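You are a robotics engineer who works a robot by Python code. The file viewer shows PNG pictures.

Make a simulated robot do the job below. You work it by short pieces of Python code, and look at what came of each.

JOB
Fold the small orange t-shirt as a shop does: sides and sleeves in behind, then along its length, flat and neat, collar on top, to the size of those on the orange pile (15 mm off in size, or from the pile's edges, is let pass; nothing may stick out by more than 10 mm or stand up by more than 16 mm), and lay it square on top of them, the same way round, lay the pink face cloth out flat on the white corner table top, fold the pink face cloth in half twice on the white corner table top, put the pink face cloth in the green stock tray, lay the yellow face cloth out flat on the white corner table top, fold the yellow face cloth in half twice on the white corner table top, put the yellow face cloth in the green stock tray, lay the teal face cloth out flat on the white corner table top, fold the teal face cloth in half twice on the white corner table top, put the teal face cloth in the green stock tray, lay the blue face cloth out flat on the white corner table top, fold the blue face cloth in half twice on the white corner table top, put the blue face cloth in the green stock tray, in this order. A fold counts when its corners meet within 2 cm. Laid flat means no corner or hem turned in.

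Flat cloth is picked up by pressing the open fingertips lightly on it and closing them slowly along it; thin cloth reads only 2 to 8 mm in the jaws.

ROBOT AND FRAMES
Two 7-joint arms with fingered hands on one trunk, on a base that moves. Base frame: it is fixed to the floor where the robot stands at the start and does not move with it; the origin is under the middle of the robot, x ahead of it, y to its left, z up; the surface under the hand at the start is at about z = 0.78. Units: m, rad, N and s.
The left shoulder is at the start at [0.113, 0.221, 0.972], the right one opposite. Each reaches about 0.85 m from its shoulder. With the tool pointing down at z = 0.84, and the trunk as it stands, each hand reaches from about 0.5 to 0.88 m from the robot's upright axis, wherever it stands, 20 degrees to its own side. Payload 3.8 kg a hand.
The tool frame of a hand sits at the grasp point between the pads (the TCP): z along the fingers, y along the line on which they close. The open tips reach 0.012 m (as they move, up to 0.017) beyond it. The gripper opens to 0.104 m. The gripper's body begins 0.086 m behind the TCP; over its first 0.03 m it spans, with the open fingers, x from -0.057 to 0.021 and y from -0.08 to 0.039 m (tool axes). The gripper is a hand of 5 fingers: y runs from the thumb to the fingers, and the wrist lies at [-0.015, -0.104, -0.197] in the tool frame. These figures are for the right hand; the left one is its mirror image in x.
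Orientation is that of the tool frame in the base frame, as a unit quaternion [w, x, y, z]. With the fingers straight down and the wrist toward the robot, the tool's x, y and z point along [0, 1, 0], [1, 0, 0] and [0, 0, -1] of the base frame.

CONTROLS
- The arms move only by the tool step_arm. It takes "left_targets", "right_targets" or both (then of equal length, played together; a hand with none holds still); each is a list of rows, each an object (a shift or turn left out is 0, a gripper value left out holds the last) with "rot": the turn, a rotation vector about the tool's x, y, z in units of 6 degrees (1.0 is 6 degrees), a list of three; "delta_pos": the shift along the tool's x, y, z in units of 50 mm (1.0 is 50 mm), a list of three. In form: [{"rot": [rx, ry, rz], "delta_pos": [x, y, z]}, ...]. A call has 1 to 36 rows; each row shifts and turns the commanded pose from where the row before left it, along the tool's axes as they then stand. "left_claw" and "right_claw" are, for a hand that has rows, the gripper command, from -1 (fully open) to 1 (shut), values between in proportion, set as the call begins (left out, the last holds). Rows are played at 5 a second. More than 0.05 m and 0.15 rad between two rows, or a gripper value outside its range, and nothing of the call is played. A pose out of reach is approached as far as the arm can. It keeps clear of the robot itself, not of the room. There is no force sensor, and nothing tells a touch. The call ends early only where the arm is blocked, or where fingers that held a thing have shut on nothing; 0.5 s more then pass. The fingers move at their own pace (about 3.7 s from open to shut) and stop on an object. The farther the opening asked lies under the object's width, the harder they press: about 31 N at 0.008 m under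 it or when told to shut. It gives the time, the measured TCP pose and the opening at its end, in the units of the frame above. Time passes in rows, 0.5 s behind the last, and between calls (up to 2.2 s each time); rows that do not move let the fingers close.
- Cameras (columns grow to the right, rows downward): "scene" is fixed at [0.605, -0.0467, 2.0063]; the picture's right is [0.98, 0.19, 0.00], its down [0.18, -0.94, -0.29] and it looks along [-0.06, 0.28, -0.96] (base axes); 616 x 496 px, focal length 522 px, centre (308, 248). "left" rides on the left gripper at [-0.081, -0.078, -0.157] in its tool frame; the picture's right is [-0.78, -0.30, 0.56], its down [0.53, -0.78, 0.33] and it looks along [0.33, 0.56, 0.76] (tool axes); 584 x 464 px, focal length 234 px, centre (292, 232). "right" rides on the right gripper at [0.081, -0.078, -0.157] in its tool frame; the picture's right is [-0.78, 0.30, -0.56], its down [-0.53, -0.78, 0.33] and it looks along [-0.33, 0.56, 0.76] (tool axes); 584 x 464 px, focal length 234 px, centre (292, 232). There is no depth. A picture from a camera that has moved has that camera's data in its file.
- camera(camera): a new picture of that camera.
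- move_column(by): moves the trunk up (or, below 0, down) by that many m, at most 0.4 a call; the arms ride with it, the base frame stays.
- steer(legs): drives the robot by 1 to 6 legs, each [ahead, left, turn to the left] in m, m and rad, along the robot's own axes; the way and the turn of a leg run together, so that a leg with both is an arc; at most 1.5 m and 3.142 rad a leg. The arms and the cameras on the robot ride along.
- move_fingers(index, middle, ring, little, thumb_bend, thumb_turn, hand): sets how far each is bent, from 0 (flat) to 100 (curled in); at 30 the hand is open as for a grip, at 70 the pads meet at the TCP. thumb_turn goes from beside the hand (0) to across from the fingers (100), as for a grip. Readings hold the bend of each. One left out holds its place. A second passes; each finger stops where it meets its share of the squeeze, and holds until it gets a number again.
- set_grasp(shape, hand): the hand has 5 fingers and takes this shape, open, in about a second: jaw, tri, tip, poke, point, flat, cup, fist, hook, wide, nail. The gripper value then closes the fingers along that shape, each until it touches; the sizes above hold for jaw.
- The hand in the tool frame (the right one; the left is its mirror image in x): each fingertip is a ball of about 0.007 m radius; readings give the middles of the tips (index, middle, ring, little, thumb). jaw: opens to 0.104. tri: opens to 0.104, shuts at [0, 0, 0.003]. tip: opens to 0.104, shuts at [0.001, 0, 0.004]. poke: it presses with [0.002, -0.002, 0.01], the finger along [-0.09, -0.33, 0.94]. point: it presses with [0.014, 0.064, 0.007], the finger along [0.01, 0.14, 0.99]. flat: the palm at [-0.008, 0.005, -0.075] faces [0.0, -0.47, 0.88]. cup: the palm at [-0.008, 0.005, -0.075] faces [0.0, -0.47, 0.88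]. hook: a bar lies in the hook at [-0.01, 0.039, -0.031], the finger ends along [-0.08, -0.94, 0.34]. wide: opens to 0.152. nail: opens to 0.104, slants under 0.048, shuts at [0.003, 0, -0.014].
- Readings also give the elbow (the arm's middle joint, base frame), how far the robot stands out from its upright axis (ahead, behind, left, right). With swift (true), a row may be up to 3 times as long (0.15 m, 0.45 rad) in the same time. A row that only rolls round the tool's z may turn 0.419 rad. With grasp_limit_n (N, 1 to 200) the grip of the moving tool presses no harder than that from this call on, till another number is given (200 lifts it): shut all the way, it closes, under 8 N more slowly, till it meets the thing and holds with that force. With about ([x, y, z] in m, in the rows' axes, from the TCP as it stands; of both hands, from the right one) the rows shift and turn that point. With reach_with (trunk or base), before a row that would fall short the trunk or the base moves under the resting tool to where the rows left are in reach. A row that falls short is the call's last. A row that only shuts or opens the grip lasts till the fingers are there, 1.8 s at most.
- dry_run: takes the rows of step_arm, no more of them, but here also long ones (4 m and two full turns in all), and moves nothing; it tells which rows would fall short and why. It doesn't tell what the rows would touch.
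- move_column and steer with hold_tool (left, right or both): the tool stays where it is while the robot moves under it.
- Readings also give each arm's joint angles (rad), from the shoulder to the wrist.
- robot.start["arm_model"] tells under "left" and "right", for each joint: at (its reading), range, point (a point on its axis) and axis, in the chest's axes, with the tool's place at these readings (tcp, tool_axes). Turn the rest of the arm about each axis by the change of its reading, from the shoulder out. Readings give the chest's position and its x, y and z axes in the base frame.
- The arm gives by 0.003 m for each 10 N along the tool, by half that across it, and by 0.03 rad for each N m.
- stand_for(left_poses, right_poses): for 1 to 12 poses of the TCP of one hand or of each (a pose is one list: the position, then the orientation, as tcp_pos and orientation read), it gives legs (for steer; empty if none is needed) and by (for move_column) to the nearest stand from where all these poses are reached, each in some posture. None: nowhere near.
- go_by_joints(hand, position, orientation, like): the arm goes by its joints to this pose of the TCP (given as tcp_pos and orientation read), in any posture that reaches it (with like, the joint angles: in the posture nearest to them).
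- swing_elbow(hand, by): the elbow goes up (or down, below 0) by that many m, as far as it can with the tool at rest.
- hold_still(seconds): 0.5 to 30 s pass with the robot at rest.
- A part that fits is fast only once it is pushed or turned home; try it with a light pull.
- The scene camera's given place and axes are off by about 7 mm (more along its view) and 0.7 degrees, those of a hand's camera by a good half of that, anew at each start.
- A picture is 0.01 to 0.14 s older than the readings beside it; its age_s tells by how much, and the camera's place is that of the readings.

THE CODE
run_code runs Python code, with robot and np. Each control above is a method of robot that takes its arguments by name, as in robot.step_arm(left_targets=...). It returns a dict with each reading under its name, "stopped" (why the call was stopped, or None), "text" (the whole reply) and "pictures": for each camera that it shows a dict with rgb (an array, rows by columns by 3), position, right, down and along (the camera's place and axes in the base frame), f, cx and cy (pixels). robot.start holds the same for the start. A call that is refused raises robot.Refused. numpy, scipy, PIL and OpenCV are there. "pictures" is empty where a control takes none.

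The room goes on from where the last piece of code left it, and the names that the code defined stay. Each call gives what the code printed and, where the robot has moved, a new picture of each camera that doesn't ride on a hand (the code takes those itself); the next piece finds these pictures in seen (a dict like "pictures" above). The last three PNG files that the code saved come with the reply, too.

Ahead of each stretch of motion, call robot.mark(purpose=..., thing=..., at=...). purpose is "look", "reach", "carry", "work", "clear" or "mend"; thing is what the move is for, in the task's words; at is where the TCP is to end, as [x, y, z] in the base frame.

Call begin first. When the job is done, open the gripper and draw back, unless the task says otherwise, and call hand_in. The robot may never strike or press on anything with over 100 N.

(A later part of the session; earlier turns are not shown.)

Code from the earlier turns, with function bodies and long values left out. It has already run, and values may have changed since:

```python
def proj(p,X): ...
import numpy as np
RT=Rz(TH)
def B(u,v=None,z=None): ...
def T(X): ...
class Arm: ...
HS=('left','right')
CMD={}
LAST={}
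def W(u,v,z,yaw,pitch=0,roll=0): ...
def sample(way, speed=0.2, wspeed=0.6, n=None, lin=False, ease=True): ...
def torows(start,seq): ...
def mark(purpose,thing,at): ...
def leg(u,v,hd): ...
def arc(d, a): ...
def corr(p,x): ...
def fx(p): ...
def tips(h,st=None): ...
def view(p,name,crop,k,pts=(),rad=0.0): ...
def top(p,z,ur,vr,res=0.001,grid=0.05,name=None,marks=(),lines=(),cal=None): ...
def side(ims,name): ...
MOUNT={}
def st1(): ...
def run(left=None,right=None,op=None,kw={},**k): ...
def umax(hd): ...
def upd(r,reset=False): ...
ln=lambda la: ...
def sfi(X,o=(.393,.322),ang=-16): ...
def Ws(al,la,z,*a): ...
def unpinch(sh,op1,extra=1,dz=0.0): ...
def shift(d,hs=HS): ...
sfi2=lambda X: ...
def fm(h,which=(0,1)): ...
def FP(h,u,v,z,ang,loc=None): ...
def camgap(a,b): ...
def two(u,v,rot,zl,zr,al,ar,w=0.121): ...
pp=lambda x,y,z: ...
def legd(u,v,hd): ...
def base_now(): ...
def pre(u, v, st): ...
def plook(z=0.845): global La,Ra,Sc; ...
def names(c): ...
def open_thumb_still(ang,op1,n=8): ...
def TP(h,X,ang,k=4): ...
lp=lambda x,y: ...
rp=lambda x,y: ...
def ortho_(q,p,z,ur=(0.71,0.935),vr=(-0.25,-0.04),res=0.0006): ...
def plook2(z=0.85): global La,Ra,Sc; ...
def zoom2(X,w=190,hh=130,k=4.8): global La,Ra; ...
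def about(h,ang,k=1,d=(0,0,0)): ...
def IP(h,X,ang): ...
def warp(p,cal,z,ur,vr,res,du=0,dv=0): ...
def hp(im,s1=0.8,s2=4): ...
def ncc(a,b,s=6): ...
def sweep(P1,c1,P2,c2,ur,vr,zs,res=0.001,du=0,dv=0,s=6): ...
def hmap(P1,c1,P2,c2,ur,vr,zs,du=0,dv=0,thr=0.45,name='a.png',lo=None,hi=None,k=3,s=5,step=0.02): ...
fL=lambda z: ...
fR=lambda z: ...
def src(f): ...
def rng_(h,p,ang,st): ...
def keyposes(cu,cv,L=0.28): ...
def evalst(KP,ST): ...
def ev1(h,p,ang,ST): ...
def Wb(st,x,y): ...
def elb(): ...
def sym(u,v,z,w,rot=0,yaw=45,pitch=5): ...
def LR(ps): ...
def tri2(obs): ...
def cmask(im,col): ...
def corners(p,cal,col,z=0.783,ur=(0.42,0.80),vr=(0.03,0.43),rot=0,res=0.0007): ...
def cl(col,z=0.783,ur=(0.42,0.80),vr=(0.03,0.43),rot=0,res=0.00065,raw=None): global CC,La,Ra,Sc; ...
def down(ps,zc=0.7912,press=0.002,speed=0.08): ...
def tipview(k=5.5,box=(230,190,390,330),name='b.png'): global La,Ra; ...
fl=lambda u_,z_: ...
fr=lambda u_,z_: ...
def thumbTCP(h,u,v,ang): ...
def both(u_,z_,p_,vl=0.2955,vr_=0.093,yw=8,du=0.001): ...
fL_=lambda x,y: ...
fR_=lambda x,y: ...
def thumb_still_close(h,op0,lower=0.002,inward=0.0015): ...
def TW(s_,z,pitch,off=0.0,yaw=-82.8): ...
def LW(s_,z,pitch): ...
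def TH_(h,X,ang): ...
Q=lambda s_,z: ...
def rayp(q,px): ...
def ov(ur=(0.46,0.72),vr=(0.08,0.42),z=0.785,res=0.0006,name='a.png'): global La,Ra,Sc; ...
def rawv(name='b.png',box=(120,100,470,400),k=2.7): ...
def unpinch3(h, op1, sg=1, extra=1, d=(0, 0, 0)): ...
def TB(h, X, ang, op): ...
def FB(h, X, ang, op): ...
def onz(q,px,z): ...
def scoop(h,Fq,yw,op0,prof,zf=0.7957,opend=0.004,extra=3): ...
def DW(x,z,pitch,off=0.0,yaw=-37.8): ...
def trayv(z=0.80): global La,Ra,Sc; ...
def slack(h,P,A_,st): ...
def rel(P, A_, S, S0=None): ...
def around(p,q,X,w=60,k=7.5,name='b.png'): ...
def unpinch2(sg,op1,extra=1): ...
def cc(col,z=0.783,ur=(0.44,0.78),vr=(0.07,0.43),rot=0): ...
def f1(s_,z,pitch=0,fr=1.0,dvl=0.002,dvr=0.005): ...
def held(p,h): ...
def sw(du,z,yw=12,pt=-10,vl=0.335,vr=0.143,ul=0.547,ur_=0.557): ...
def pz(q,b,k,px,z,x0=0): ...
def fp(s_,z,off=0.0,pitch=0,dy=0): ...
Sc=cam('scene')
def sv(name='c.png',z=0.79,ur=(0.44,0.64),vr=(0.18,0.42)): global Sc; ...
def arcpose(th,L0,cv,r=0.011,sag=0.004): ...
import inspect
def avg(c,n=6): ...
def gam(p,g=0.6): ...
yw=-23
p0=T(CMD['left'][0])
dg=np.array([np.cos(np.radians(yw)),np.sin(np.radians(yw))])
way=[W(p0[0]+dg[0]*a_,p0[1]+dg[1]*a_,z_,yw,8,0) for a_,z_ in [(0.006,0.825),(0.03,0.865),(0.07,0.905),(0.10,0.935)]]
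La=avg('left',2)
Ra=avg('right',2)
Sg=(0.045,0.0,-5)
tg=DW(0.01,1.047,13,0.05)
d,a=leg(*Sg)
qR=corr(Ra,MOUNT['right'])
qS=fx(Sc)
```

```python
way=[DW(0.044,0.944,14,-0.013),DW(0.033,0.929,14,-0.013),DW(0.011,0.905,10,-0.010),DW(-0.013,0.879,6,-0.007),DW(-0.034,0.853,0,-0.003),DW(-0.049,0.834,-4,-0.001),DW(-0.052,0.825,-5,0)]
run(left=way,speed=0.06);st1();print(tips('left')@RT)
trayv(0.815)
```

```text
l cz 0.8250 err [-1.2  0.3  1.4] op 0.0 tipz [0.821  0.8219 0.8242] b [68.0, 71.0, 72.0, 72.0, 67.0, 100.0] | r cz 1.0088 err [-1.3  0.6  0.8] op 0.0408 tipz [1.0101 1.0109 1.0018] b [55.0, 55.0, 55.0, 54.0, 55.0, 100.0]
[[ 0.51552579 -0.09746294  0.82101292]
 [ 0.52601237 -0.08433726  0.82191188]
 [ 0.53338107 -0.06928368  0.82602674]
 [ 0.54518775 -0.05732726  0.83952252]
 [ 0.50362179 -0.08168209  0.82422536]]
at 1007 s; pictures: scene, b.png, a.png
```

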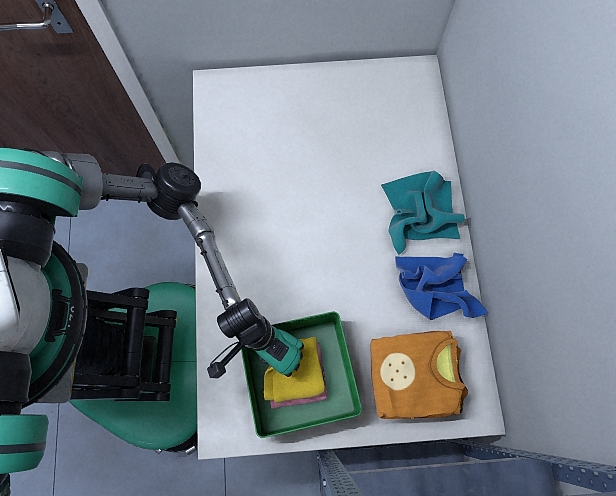

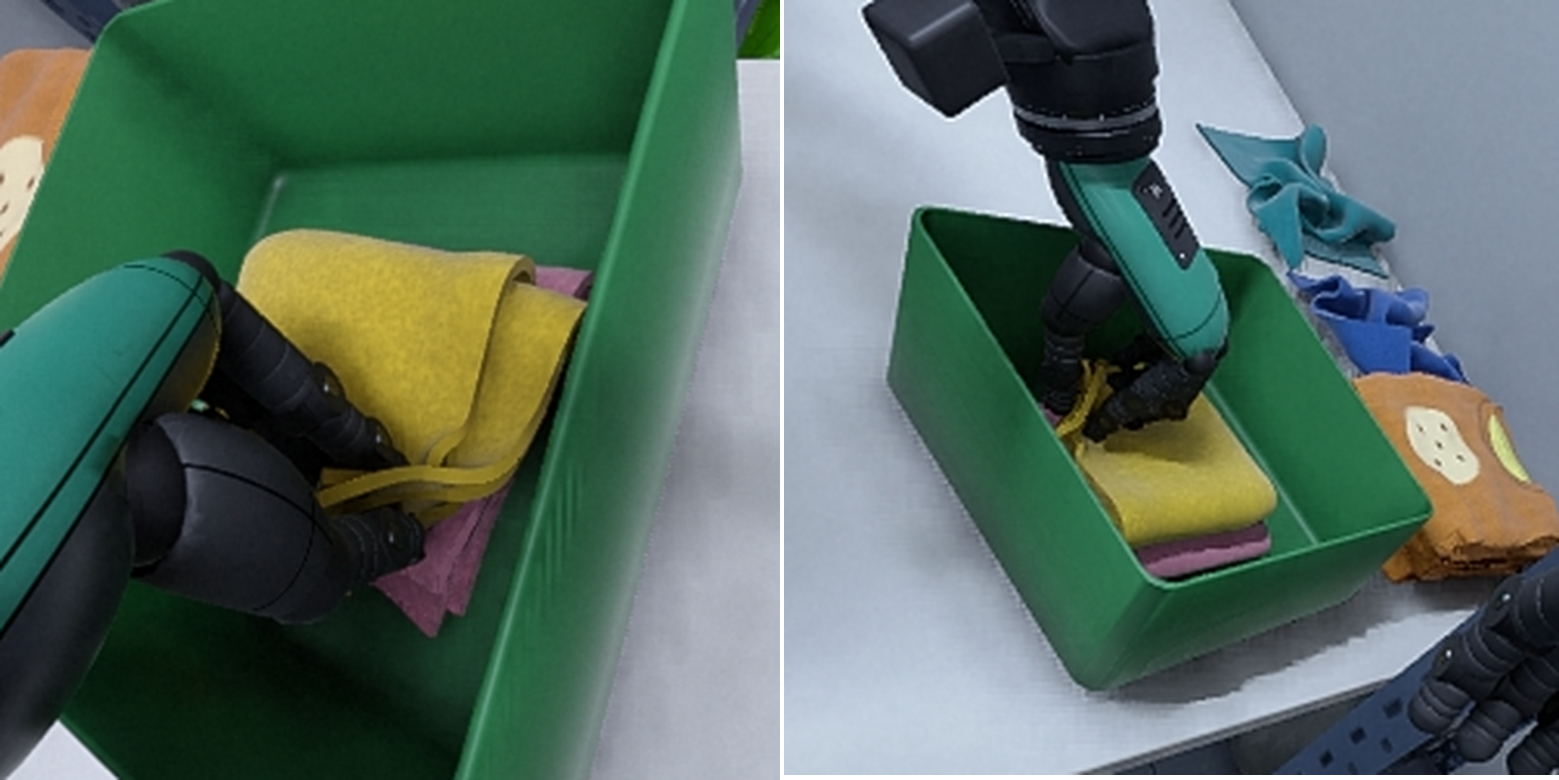

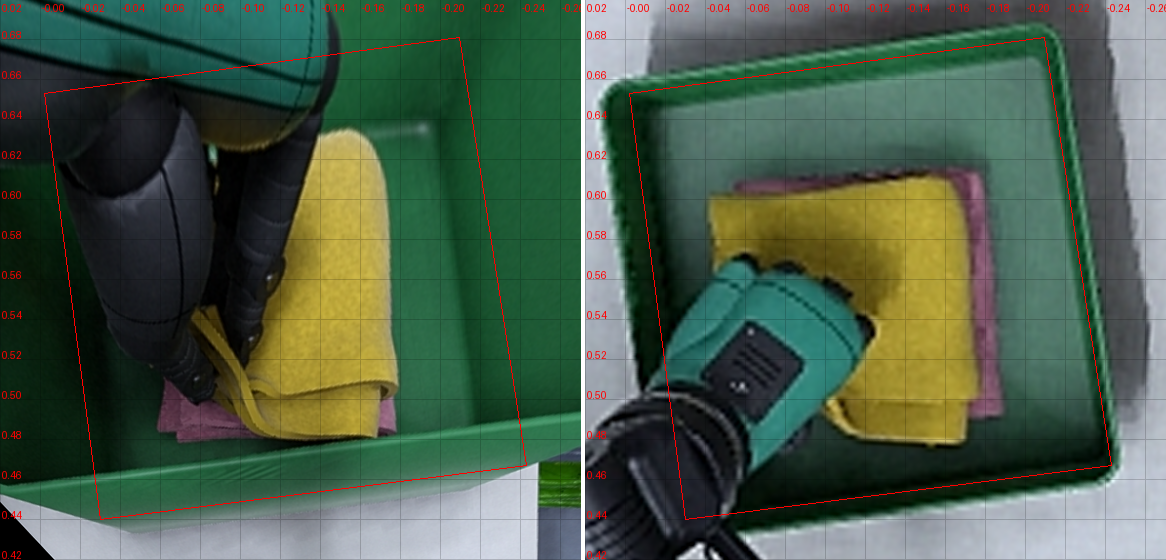

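```python
mark('clear','yellow face cloth',DW(-0.045,0.92,-3))
unpinch3('left',0.028)
run(left=[DW(-0.066,0.842,-6),DW(-0.062,0.878,-5),DW(-0.047,0.92,-3)],speed=0.07);st1()
trayv(0.815)
La=avg('left',5);Ra=avg('right',5)
qL=corr(La,MOUNT['left']);qR=corr(Ra,MOUNT['right'])
X=B(np.array([0.49,-0.058,0.812]));a_=proj(qL,X);b_=proj(qR,X);print(a_,b_)
bL=(int(a_[0])-40,int(a_[1])-40,int(a_[0])+40,int(a_[1])+40)
view(gam(La,0.6),'c.png',bL,11)
```

```text
l cz 0.9200 err [-1.3  0.4  0.5] op 0.0273 tipz [0.9155 0.9147 0.9188] b [59.0, 59.0, 59.0, 59.0, 59.0, 100.0] | r cz 1.0088 err [-1.2  0.5  0.9] op 0.0408 tipz [1.0102 1.011  1.0019] b [55.0, 55.0, 55.0, 54.0, 55.0, 100.0]
[354.09192918 325.61672536] [159.06021747 143.12615186]
at 1010 s; pictures: scene, b.png, a.png, c.png
```

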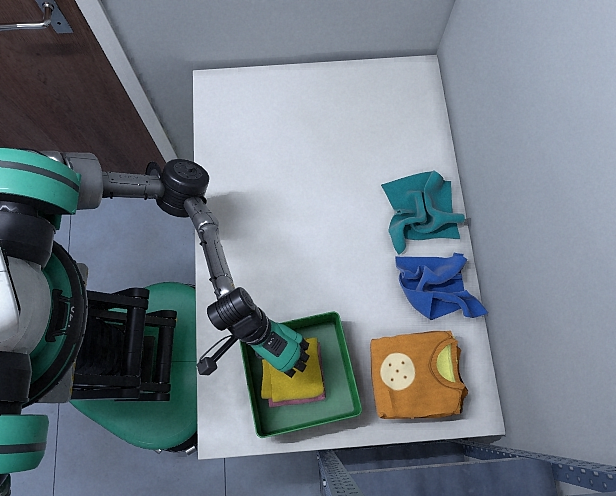

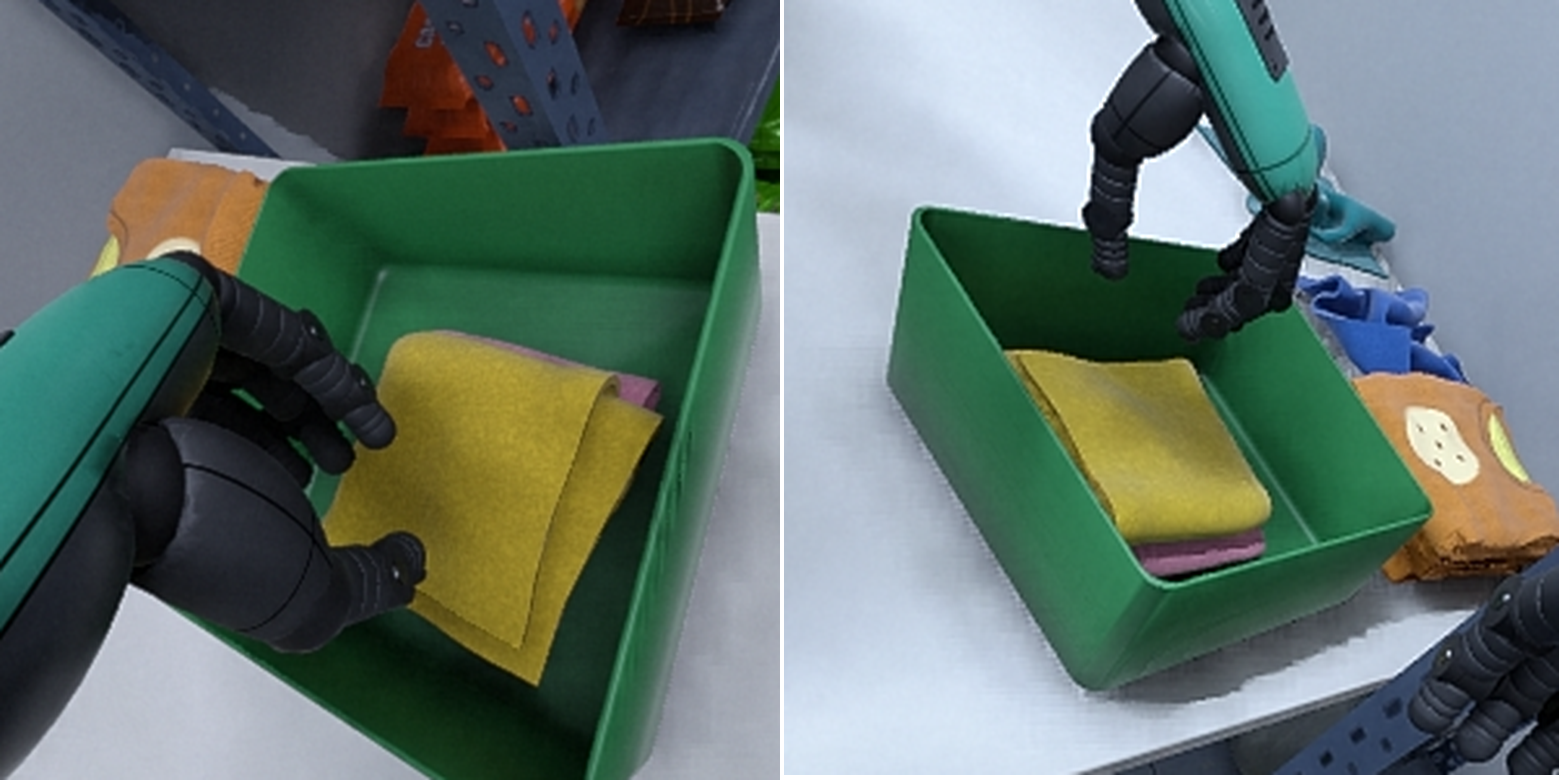

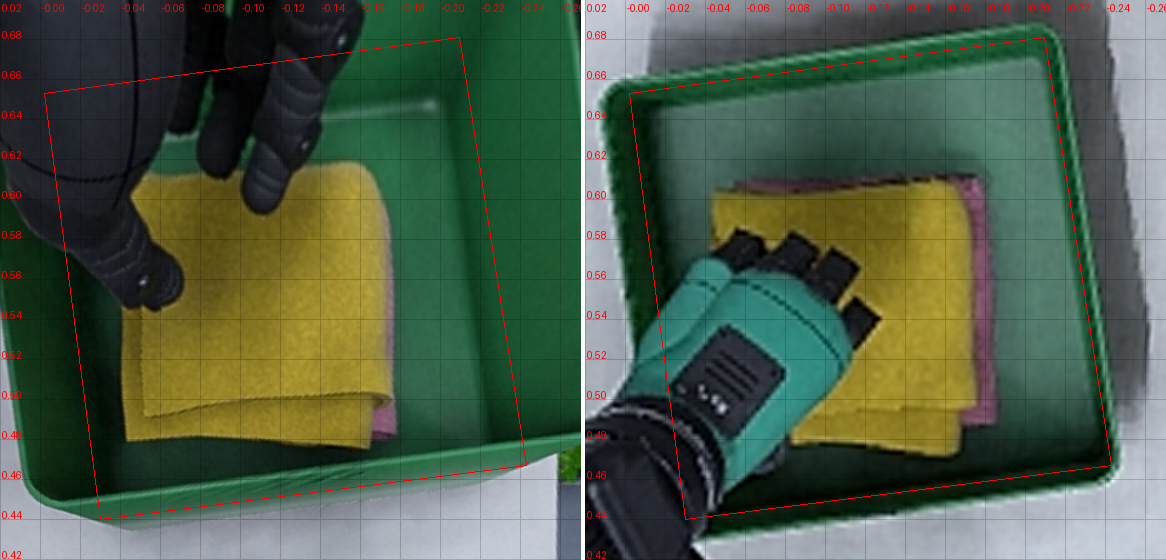

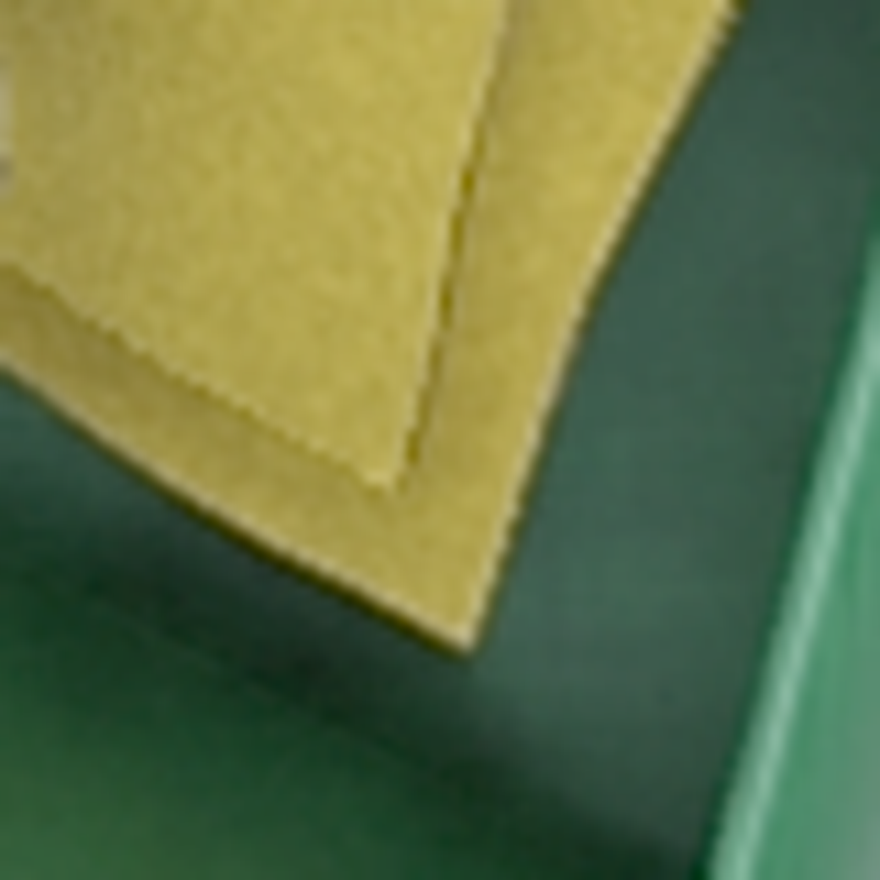

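```python
Sc=avg('scene',8)
side([top(gam(Sc,0.7),0.79,(0.76,1.02),(0.08,0.40),res=0.00036,grid=0.02),top(gam(Sc,0.6),0.79,(0.76,1.02),(-0.08,0.2),res=0.00036,grid=0.02)],'a.png')
view(gam(Ra,0.7),'b.png',(205,50,305,150),9)
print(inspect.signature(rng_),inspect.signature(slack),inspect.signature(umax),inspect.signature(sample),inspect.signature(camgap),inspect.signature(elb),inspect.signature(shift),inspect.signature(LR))
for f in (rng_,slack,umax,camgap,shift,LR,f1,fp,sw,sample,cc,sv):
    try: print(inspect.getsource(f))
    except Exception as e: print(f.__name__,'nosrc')
```

```text
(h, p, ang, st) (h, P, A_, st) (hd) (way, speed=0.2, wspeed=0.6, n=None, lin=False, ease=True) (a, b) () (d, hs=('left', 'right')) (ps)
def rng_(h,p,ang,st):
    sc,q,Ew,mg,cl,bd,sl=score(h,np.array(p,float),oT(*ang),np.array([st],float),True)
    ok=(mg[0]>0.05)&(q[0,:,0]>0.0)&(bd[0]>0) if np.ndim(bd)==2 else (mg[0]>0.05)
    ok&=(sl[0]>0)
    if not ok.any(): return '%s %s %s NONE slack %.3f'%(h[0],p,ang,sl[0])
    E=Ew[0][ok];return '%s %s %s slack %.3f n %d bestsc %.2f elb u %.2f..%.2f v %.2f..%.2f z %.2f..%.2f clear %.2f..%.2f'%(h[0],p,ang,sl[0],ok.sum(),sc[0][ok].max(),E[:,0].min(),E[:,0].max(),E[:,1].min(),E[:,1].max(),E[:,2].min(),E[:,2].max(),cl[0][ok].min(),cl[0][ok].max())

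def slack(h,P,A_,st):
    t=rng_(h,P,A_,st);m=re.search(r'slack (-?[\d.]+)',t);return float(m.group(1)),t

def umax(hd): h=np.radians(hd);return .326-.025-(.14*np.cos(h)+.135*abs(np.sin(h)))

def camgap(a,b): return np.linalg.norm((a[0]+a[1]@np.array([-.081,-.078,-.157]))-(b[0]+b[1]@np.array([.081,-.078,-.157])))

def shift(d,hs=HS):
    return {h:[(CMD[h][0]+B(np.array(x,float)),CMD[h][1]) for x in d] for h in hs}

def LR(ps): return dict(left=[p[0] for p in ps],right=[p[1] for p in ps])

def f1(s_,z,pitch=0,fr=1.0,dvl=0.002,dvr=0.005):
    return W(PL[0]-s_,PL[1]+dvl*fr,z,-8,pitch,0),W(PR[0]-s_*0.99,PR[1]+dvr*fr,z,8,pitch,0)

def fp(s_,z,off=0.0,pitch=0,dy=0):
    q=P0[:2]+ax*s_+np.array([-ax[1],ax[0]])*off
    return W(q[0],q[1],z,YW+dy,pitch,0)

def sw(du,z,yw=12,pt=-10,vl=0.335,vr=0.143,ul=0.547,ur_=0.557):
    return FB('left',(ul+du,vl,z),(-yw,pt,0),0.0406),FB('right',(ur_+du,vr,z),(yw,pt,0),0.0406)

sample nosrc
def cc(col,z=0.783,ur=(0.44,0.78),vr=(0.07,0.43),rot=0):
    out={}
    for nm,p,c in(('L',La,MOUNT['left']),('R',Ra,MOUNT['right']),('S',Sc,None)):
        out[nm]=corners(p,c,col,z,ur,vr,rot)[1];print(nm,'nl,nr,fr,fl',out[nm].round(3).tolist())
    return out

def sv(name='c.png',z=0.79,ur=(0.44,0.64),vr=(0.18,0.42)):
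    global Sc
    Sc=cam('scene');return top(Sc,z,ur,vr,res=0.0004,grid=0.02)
at 1010 s; pictures: a.png, b.png
```

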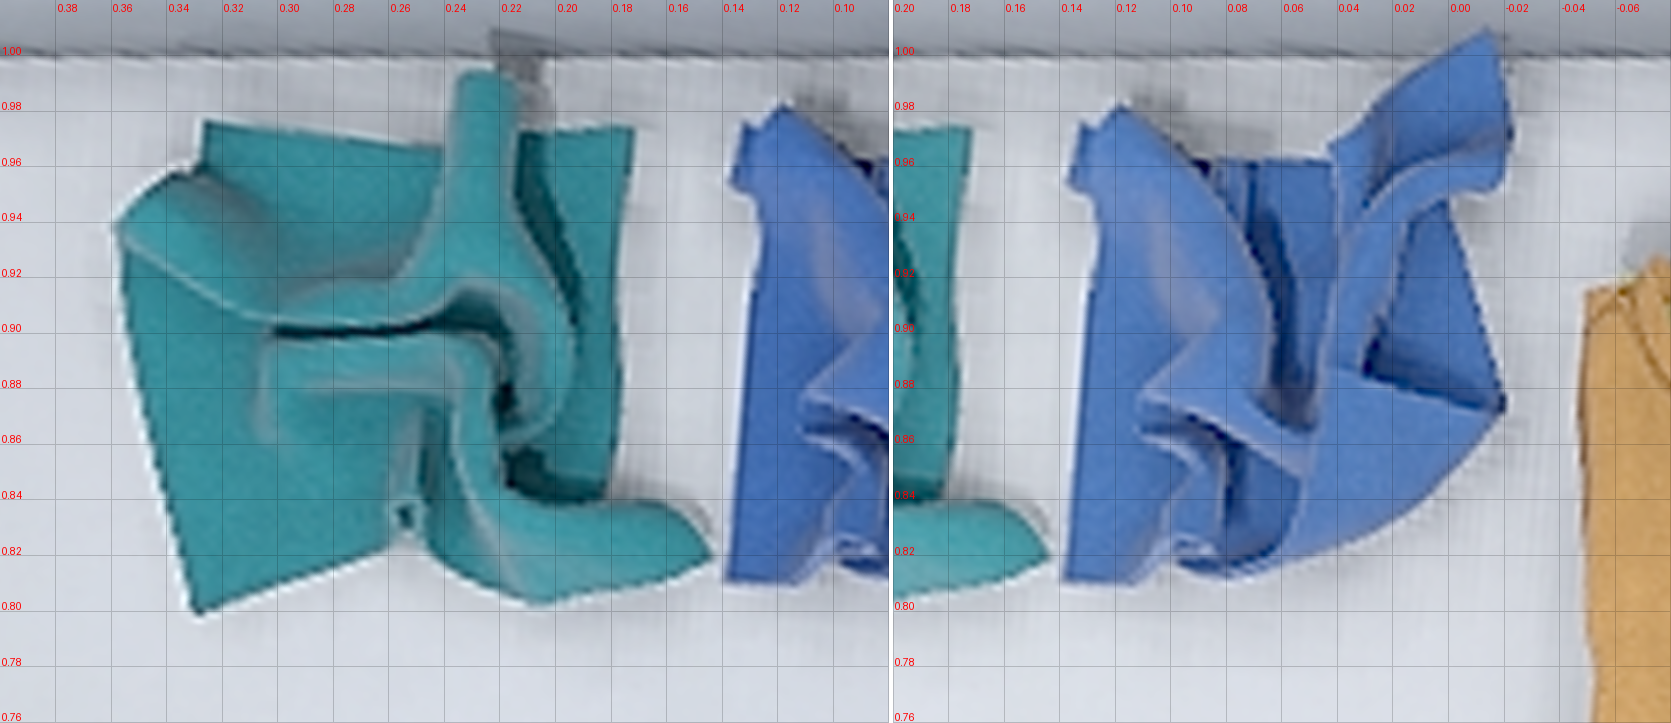

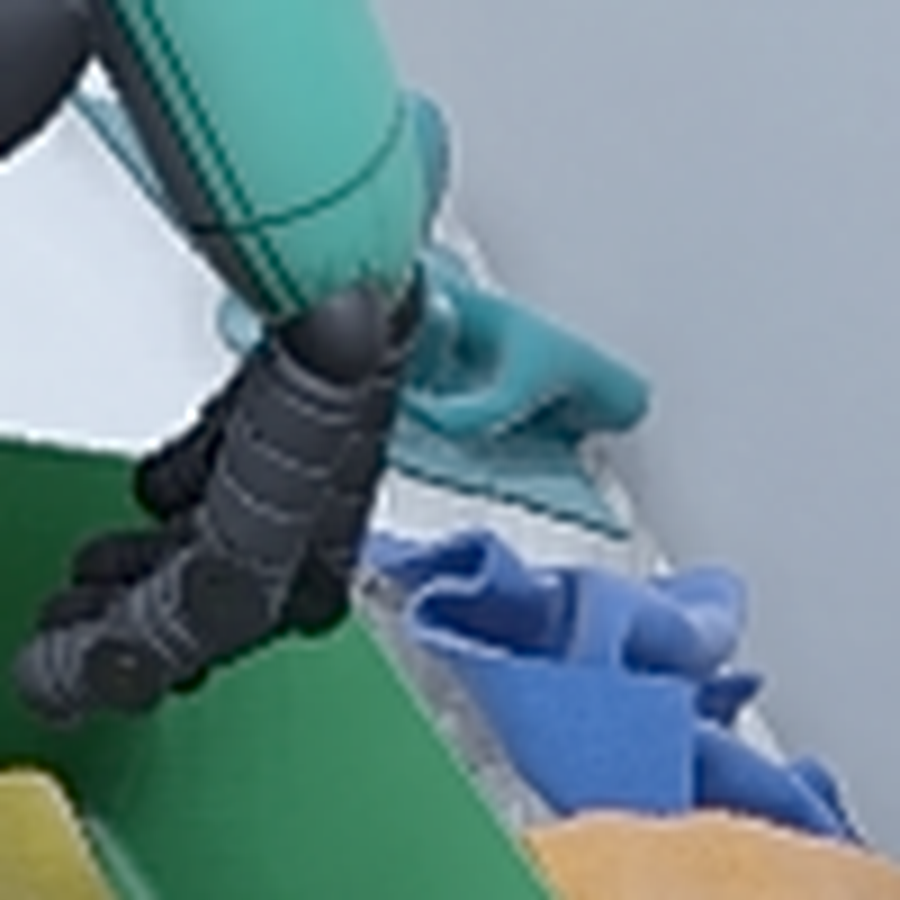

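```python
print(LAST['chest'] if 'chest' in LAST else [k for k in LAST])
for S in [(0.145,0.15,3),(0.145,0.20,3),(0.15,0.22,0),(0.14,0.12,6)]:
    print(S,umax(S[2]))
    for h,P,A_ in [('left',(0.842,0.326,0.788),(10,-1,0)),('left',(0.842,0.326,0.788),(0,-1,0)),('left',(0.825,0.29,0.788),(-68,-1,0)),('right',(0.82,0.16,0.788),(10,-1,0)),('right',(0.82,0.16,0.788),(25,-1,0)),('right',(0.82,0.16,0.788),(25,15,0))]:
        print('  ',rng_(h,P,A_,S))
```

```text
['stopped', 'text', 'clock', 'left_tcp_pos', 'left_orientation', 'left_opening', 'left_shape', 'left_bend', 'left_fingertips', 'left_joint angles', 'left_elbow', 'right_tcp_pos', 'right_orientation', 'right_opening', 'right_shape', 'right_bend', 'right_fingertips', 'right_joint angles', 'right_elbow', 'trunk travel left (down, up)', 'robot x, y, heading', 'stands out', 'chest position', 'chest axes', 'arm_model', "left joints allow a turn about the tool's z of"]
(0.145, 0.15, 3) 0.15412651104156222
Traceback (most recent call last):
  File "code423", line 5, in <module>
    print('  ',rng_(h,P,A_,S))
               ~~~~^^^^^^^^^^
  File "code193", line 2, in rng_
    sc,q,Ew,mg,cl,bd,sl=score(h,np.array(p,float),oT(*ang),np.array([st],float),True)
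                        ~~~~~^^^^^^^^^^^^^^^^^^^^^^^^^^^^^^^^^^^^^^^^^^^^^^^^^^^^^^^^
IndexError: index 3 is out of bounds for axis 1 with size 3
at 1010 s; pictures: none, as the robot has not moved
```

```python
print(LAST['chest position'],LAST['trunk travel left (down, up)'],LAST['stands out'],elb())
for dz in (0.17,0.0): print(rng_('left',tuple(T(CMD['left'][0]).round(3)),(-37.8,-3,0),(*base_now(),dz)))
for S in [(0.145,0.15,3,0.17),(0.145,0.22,3,0.17),(0.145,0.22,3,0.11),(0.145,0.15,3,0.11)]:
    print(S,umax(S[2]))
    for h,P,A_ in [('left',(0.842,0.326,0.788),(10,-1,0)),('left',(0.842,0.326,0.788),(0,-1,0)),('left',(0.825,0.29,0.788),(-68,-1,0)),('right',(0.82,0.16,0.788),(10,-1,0)),('right',(0.82,0.16,0.788),(25,-1,0)),('right',(0.82,0.16,0.788),(25,15,0))]:
        print('  ',rng_(h,P,A_,S))
```

```text
l elbow [0.346 0.262 1.004] r elbow [ 0.037 -0.491  1.055]
[0.0463, 0.0139, 1.1734] [-0.246, 0.211] [0.55, 0.35, 0.35, 0.56] None
l (np.float64(0.522), np.float64(-0.094), np.float64(0.92)) (-37.8, -3, 0) slack 0.196 n 49 bestsc 0.69 elb u 0.23..0.39 v 0.11..0.30 z 0.93..1.35 clear 0.10..0.19
l (np.float64(0.522), np.float64(-0.094), np.float64(0.92)) (-37.8, -3, 0) slack 0.227 n 28 bestsc 0.54 elb u 0.36..0.47 v 0.23..0.30 z 0.91..1.19 clear 0.07..0.19
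(0.145, 0.15, 3, 0.17) 0.15412651104156222
   l (0.842, 0.326, 0.788) (10, -1, 0) slack 0.032 n 46 bestsc 0.26 elb u 0.41..0.47 v 0.30..0.45 z 0.99..1.15 clear 0.15..0.16
   l (0.842, 0.326, 0.788) (0, -1, 0) slack 0.032 n 49 bestsc 0.26 elb u 0.41..0.47 v 0.30..0.46 z 0.99..1.15 clear 0.15..0.16
   l (0.825, 0.29, 0.788) (-68, -1, 0) NONE slack -0.024
   r (0.82, 0.16, 0.788) (10, -1, 0) slack 0.038 n 45 bestsc 0.31 elb u 0.41..0.50 v -0.08..0.04 z 0.98..1.16 clear 0.03..0.12
   r (0.82, 0.16, 0.788) (25, -1, 0) slack 0.035 n 43 bestsc 0.28 elb u 0.41..0.50 v -0.09..0.04 z 0.99..1.16 clear 0.04..0.10
   r (0.82, 0.16, 0.788) (25, 15, 0) slack 0.070 n 45 bestsc 0.28 elb u 0.36..0.50 v -0.14..0.03 z 0.94..1.16 clear 0.00..0.06
(0.145, 0.22, 3, 0.17) 0.15412651104156222
   l (0.842, 0.326, 0.788) (10, -1, 0) slack 0.022 n 46 bestsc 0.18 elb u 0.41..0.47 v 0.36..0.47 z 1.01..1.14 clear 0.16..0.16
   l (0.842, 0.326, 0.788) (0, -1, 0) slack 0.024 n 45 bestsc 0.19 elb u 0.41..0.47 v 0.36..0.48 z 1.00..1.14 clear 0.16..0.16
   l (0.825, 0.29, 0.788) (-68, -1, 0) NONE slack -0.026
   r (0.82, 0.16, 0.788) (10, -1, 0) slack 0.058 n 46 bestsc 0.46 elb u 0.39..0.50 v -0.07..0.11 z 0.96..1.18 clear 0.02..0.12
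   r (0.82, 0.16, 0.788) (25, -1, 0) slack 0.052 n 42 bestsc 0.41 elb u 0.41..0.50 v -0.07..0.09 z 0.97..1.17 clear 0.02..0.10
   r (0.82, 0.16, 0.788) (25, 15, 0) slack 0.085 n 42 bestsc 0.28 elb u 0.36..0.49 v -0.12..0.09 z 0.93..1.17 clear 0.00..0.06
(0.145, 0.22, 3, 0.11) 0.15412651104156222
   l (0.842, 0.326, 0.788) (10, -1, 0) slack 0.063 n 46 bestsc 0.51 elb u 0.42..0.49 v 0.36..0.52 z 0.91..1.15 clear 0.07..0.16
   l (0.842, 0.326, 0.788) (0, -1, 0) slack 0.066 n 45 bestsc 0.53 elb u 0.42..0.49 v 0.37..0.53 z 0.91..1.15 clear 0.07..0.16
   l (0.825, 0.29, 0.788) (-68, -1, 0) slack 0.014 n 55 bestsc 0.11 elb u 0.47..0.50 v 0.38..0.48 z 0.98..1.10 clear 0.14..0.15
   r (0.82, 0.16, 0.788) (10, -1, 0) slack 0.100 n 45 bestsc 0.55 elb u 0.41..0.51 v -0.10..0.11 z 0.88..1.17 clear -0.06..0.12
   r (0.82, 0.16, 0.788) (25, -1, 0) slack 0.094 n 43 bestsc 0.52 elb u 0.42..0.51 v -0.11..0.10 z 0.89..1.16 clear -0.06..0.10
   r (0.82, 0.16, 0.788) (25, 15, 0) slack 0.133 n 42 bestsc 0.28 elb u 0.37..0.50 v -0.15..0.09 z 0.85..1.15 clear -0.05..0.06
(0.145, 0.15, 3, 0.11) 0.15412651104156222
   l (0.842, 0.326, 0.788) (10, -1, 0) slack 0.074 n 44 bestsc 0.59 elb u 0.42..0.48 v 0.30..0.50 z 0.90..1.15 clear 0.06..0.16
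   l (0.842, 0.326, 0.788) (0, -1, 0) slack 0.074 n 46 bestsc 0.59 elb u 0.42..0.48 v 0.30..0.51 z 0.90..1.15 clear 0.06..0.16
   l (0.825, 0.29, 0.788) (-68, -1, 0) slack 0.016 n 71 bestsc 0.13 elb u 0.47..0.50 v 0.32..0.45 z 0.98..1.10 clear 0.13..0.15
   r (0.82, 0.16, 0.788) (10, -1, 0) slack 0.079 n 44 bestsc 0.57 elb u 0.42..0.52 v -0.12..0.04 z 0.90..1.16 clear -0.05..0.12
   r (0.82, 0.16, 0.788) (25, -1, 0) slack 0.077 n 46 bestsc 0.52 elb u 0.42..0.52 v -0.13..0.04 z 0.90..1.16 clear -0.05..0.10
   r (0.82, 0.16, 0.788) (25, 15, 0) slack 0.117 n 44 bestsc 0.28 elb u 0.38..0.51 v -0.17..0.03 z 0.86..1.15 clear -0.06..0.06
at 1010 s; pictures: none, as the robot has not moved
```

```python
S=(0.14,0.17,2)
HL=((0.795,0.33,0.965),(2,4,0));HR=((0.76,0.125,0.965),(28,6,0))
wl=[W(0.53,-0.055,0.965,-33,0,0),W(0.62,0.04,0.972,-19,3,0),rel(*HL,S)]
wr=[W(0.44,-0.335,1.01,38,10,0),W(0.52,-0.20,0.99,29,8,0),rel(*HR,S)]
sq=sample({'left':wl,'right':wr},speed=0.16)
print(len(sq['left']),[round(camgap(a,b),3) for a,b in zip(sq['left'],sq['right'])])
print([T(b[0]).round(2).tolist() for b in sq['right']])
print(T(wl[-1][0]),T(wr[-1][0]))
print(robot.dry_run(**{h+'_targets':torows(CMD[h],sq[h]) for h in sq})['text'][:300])
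```

```text
14 [np.float64(0.296), np.float64(0.288), np.float64(0.278), np.float64(0.265), np.float64(0.251), np.float64(0.236), np.float64(0.221), np.float64(0.206), np.float64(0.19), np.float64(0.174), np.float64(0.157), np.float64(0.139), np.float64(0.124), np.float64(0.117)]
[[0.44, -0.37, 1.01], [0.44, -0.35, 1.01], [0.44, -0.33, 1.01], [0.45, -0.3, 1.01], [0.46, -0.28, 1.0], [0.48, -0.25, 1.0], [0.5, -0.22, 0.99], [0.52, -0.2, 0.99], [0.54, -0.18, 0.99], [0.56, -0.16, 0.98], [0.59, -0.15, 0.98], [0.62, -0.13, 0.97], [0.64, -0.12, 0.97], [0.65, -0.12, 0.96]]
[0.71185423 0.08278985 0.965     ] [ 0.6530769  -0.11669755  0.965     ]
every row is in reach
left fingertips at the last pose, as now bent (base frame): [[0.685, 0.269, 0.962], [0.681, 0.285, 0.962], [0.679, 0.301, 0.967], [0.677, 0.316, 0.979], [0.641, 0.266, 0.96]]
right fingertips at the last pose, as now bent (base frame): [[0.678, 0.083, 0.965], [0.688, 0.07, 0.96
at 1010 s; pictures: scene
```

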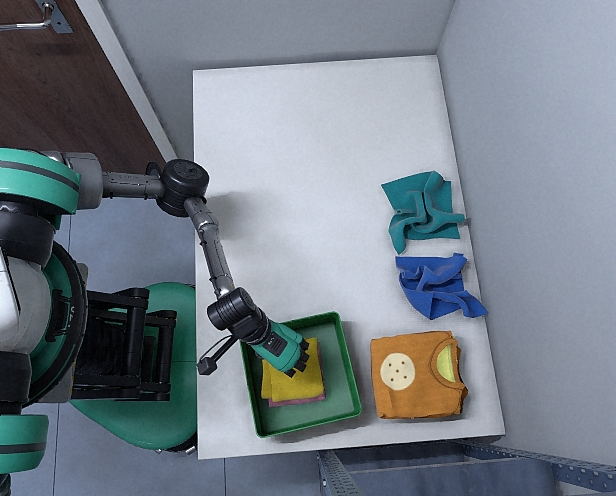

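```python
mark('reach','teal face cloth',W(0.83,0.326,0.788,8,-1,0))
run(left=wl,right=wr,speed=0.16,op={'left':0.045,'right':0.045});elb()
d,a=leg(*S);upd(robot.steer(legs=[arc(d,a)]),True);print(base_now());st1();elb()
print(T(CMD['left'][0]),T(CMD['right'][0]))
ov(ur=(0.76,1.0),vr=(0.11,0.38),z=0.785,res=0.0005);rawv(box=(150,130,450,380),k=3)
```

```text
l elbow [0.357 0.306 1.04 ] r elbow [ 0.303 -0.383  1.245]
(np.float64(0.14307426736983683), np.float64(0.17202140569296726), np.float64(1.4595507358723658))
l cz 0.9653 err [0. 0. 0.] op 0.0438 tipz [0.9639 0.9637 0.9608] b [53.0, 53.0, 53.0, 53.0, 54.0, 100.0] | r cz 0.9663 err [0. 0. 0.] op 0.0451 tipz [0.9652 0.9663 0.9601] b [53.0, 53.0, 53.0, 53.0, 54.0, 100.0]
l elbow [0.418 0.51  1.04 ] r elbow [ 0.443 -0.18   1.245]
[0.79468382 0.32847653 0.9653    ] [0.75921627 0.12349991 0.9663    ]
at 1016 s; pictures: scene, a.png, b.png
```

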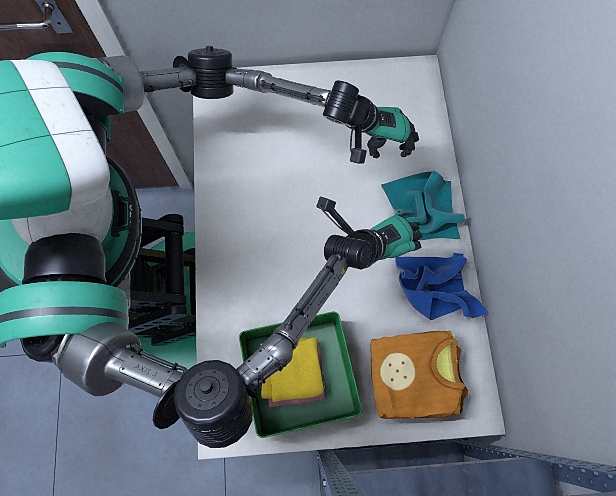

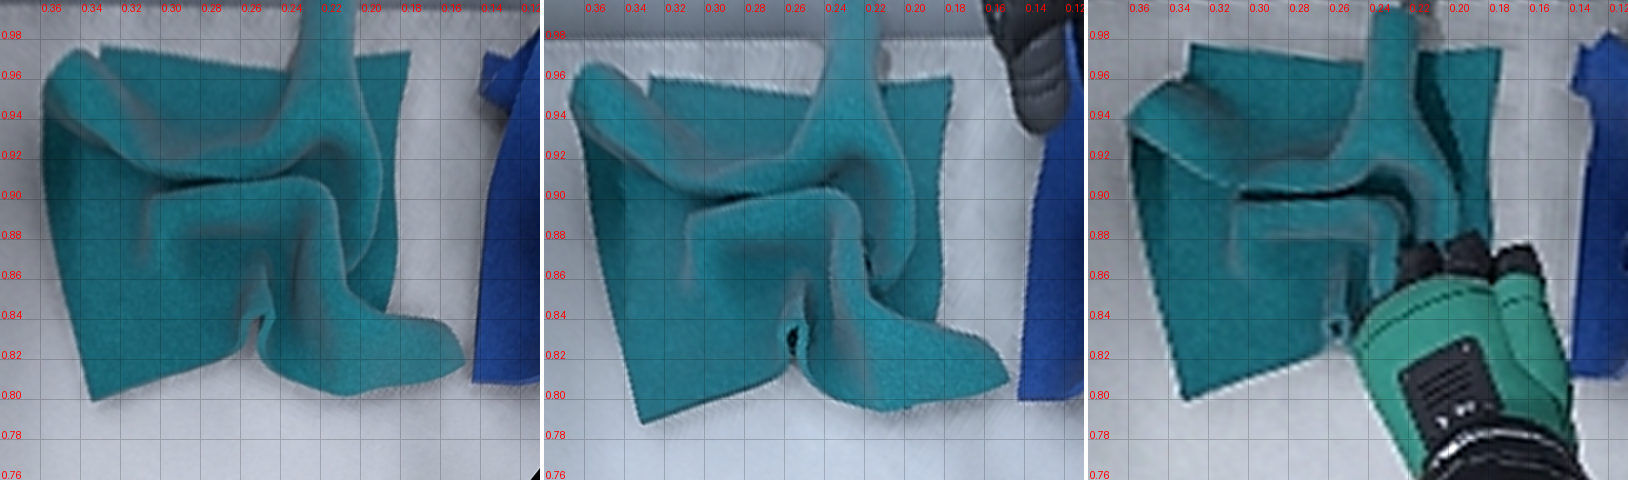

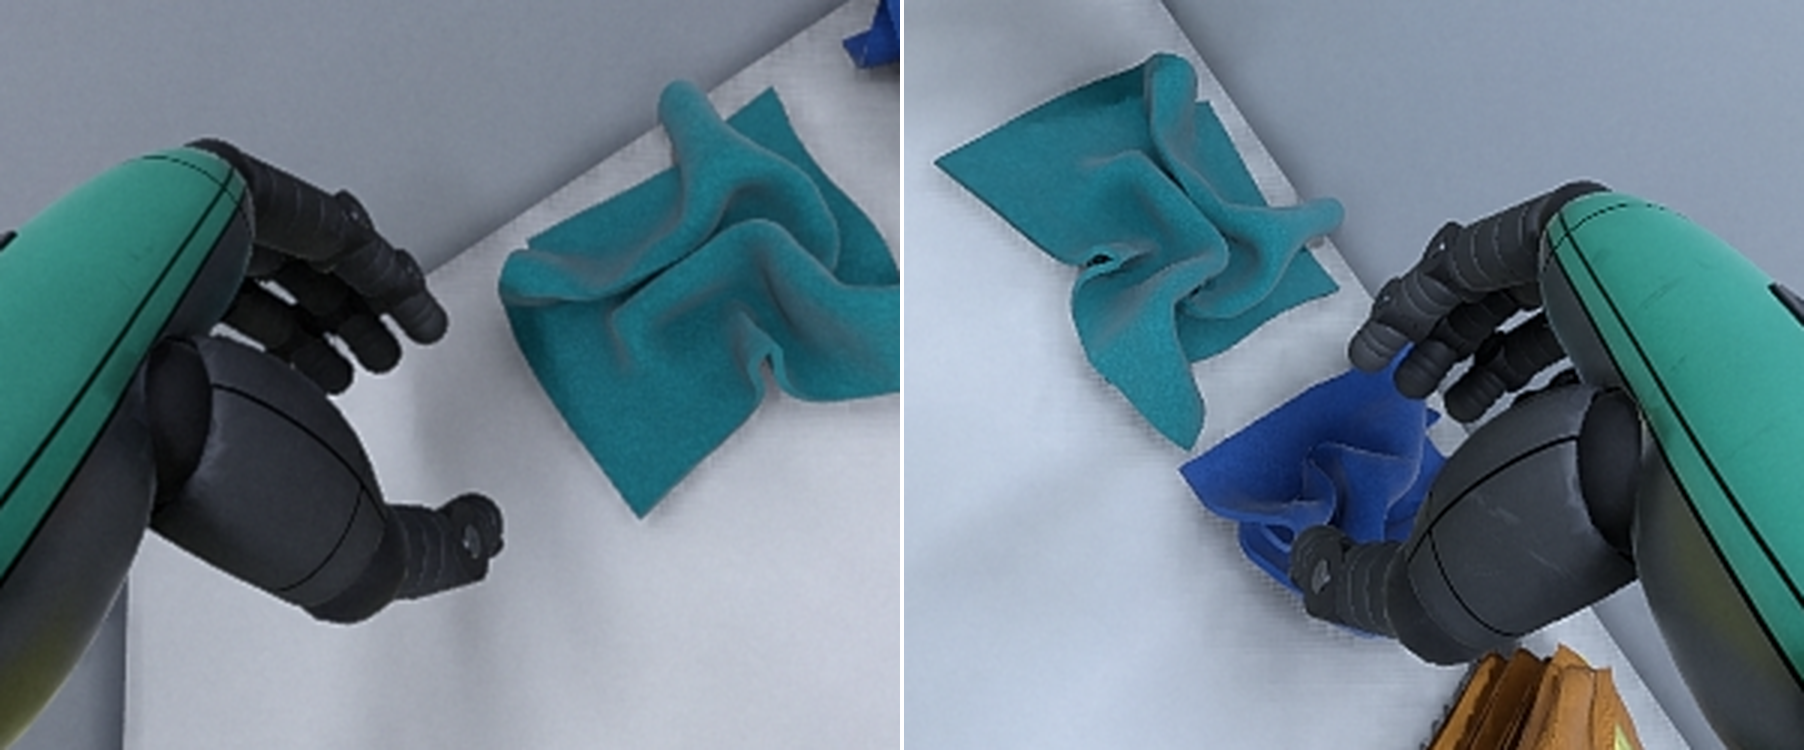

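```python
La=avg('left',4);Ra=avg('right',4)
side([view(gam(La,0.6),'b.png',(385,185,515,295),6.8),view(gam(Ra,0.6),'b.png',(165,185,275,295),6.8)],'b.png')
```

```text
at 1016 s; pictures: b.png
```

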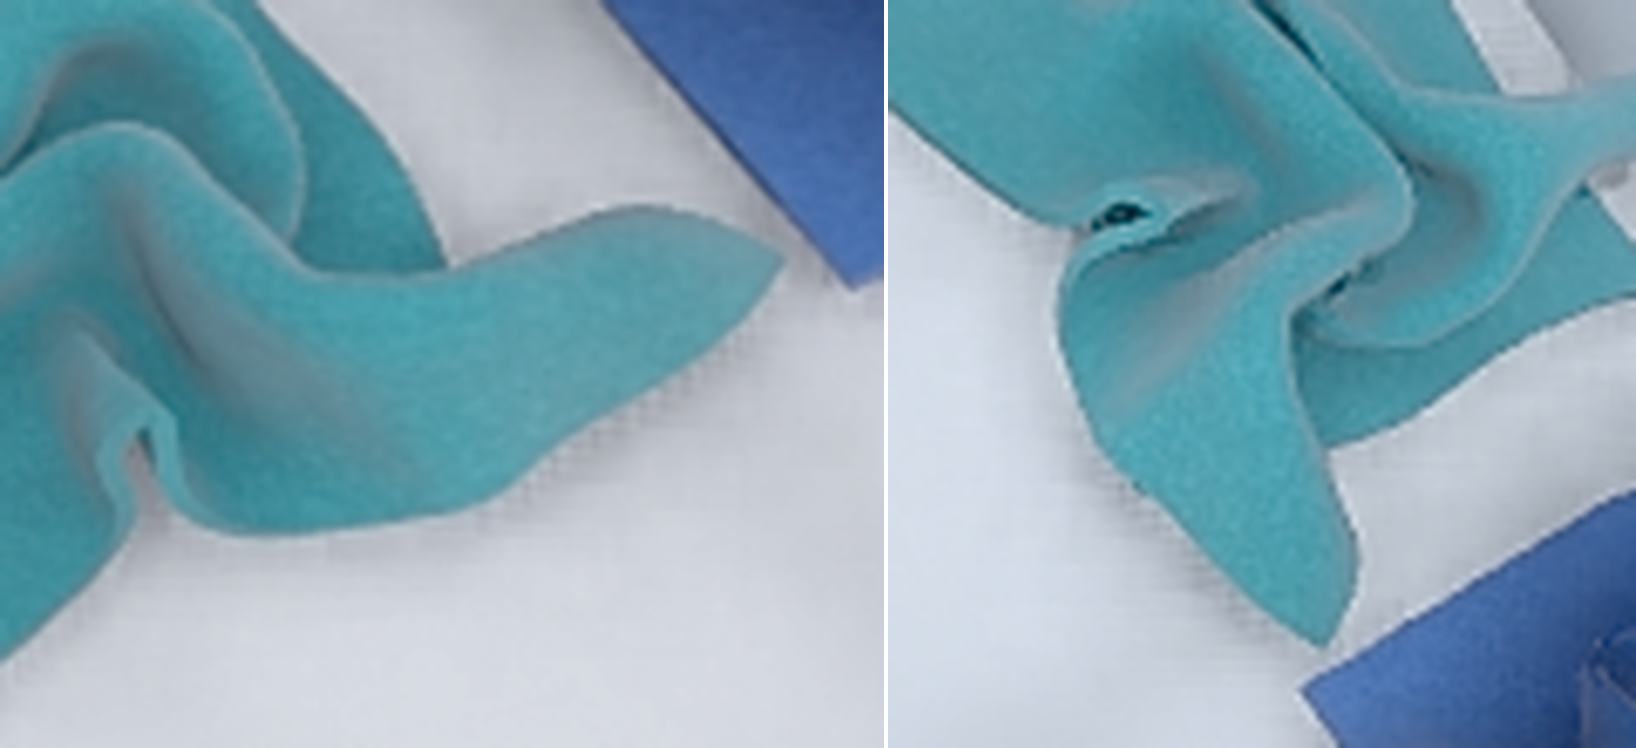

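```python
qL=corr(La,MOUNT['left']);qR=corr(Ra,MOUNT['right'])
tl=onz(qL,(385+783/6.8,185+262/6.8),0.783);tr=onz(qR,(165+(1325-888)/6.8,185+645/6.8),0.783);print(tl,tr)
print('apex',tri2([(qL,479.1,215.4),(qR,234.1,268.1)]))
for z in (0.79,0.80,0.81): print(z,onz(qL,(479.1,215.4),z).round(3),(onz(qR,(234.1,268.1),z)+tl-tr).round(3))
ERR={h:np.zeros(3) for h in HS}
wl=[TB('left',(0.795,0.322,0.88),(8,1,0),0.045),TB('left',(0.816,0.319,0.812),(11,-1,0),0.045)]
wr=[W(0.765,0.125,0.93,27,5,0),W(0.775,0.13,0.895,25,3,0)]
print([round(camgap(a,b),3) for a,b in zip(wl,wr)])
run(left=wl,right=wr,speed=0.12);st1();elb();print(tips('left')@RT)
ov(ur=(0.77,0.93),vr=(0.12,0.38),z=0.783,res=0.00047);rawv(box=(190,130,430,340),k=3.6)
```

```text
[0.81837043 0.14742502 0.783     ] [0.81140579 0.14756555 0.783     ]
apex [0.83875194 0.1566477  0.77338206]
0.79 [0.836 0.159 0.79 ] [0.832 0.158 0.79 ]
0.8 [0.832 0.162 0.8  ] [0.827 0.158 0.8  ]
0.81 [0.828 0.164 0.81 ] [0.821 0.157 0.81 ]
[np.float64(0.14), np.float64(0.158)]
Traceback (most recent call last):
  File "code428", line 9, in <module>
    run(left=wl,right=wr,speed=0.12);st1();elb();print(tips('left')@RT)
    ~~~^^^^^^^^^^^^^^^^^^^^^^^^^^^^^
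  File "code29", line 6, in run
    if 'every row is in reach' not in t: raise Exception('DRY %d: '%N+t.split('fingertips')[0])
                                         ^^^^^^^^^^^^^^^^^^^^^^^^^^^^^^^^^^^^^^^^^^^^^^^^^^^^^^
Exception: DRY 8: right hand would fall short: row 4, 5, 6, 7, 8 (row 4: joint 1, 2 at its end (1 is at the shoulder); short by 0.012 m and 0.017 rad; another posture of the arm reaches the last pose; with reach_with the robot looks for a place from which the rows are in reach)
left
at 1016 s; pictures: scene
```

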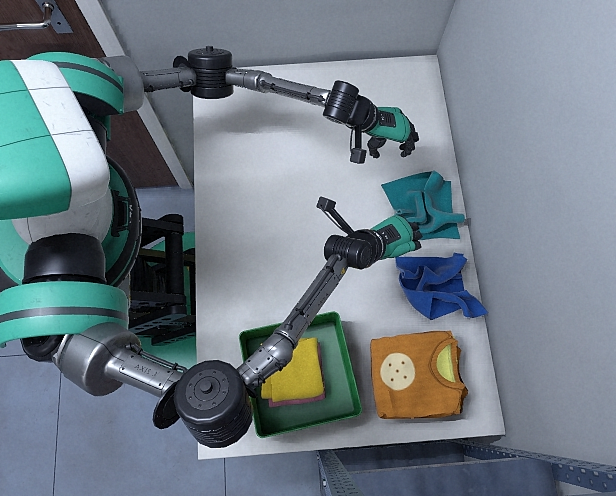

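```python
print(LAST['right_joint angles'],LAST['left_joint angles'])
upd(robot.swing_elbow(hand='right',by=-0.16));elb();print(LAST['right_joint angles'])
run(left=wl,right=wr,speed=0.12);st1();elb();print(tips('left')@RT)
ov(ur=(0.77,0.93),vr=(0.12,0.38),z=0.783,res=0.00047);rawv(box=(190,130,430,340),k=3.6)
```

```text
[-1.093, 2.559, 1.045, 1.602, 1.353, -0.616, 0.763] [1.124, 0.452, -0.77, 1.475, 0.529, -1.401, 0.637]
EXTRA {'right hand out of reach, approached as far as the arm can': 'row 1'}
l elbow [0.418 0.51  1.04 ] r elbow [ 0.444 -0.187  1.231]
[-1.15, 2.532, 1.127, 1.602, 1.316, -0.667, 0.742]
Traceback (most recent call last):
  File "code429", line 3, in <module>
    run(left=wl,right=wr,speed=0.12);st1();elb();print(tips('left')@RT)
    ~~~^^^^^^^^^^^^^^^^^^^^^^^^^^^^^
  File "code29", line 6, in run
    if 'every row is in reach' not in t: raise Exception('DRY %d: '%N+t.split('fingertips')[0])
                                         ^^^^^^^^^^^^^^^^^^^^^^^^^^^^^^^^^^^^^^^^^^^^^^^^^^^^^^
Exception: DRY 8: right hand would fall short: row 4, 5, 6, 7, 8 (row 4: joint 1, 2 at its end (1 is at the shoulder); short by 0.012 m and 0.017 rad; another posture of the arm reaches the last pose; with reach_with the robot looks for a place from which the rows are in reach)
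left
at 1017 s; pictures: scene
```

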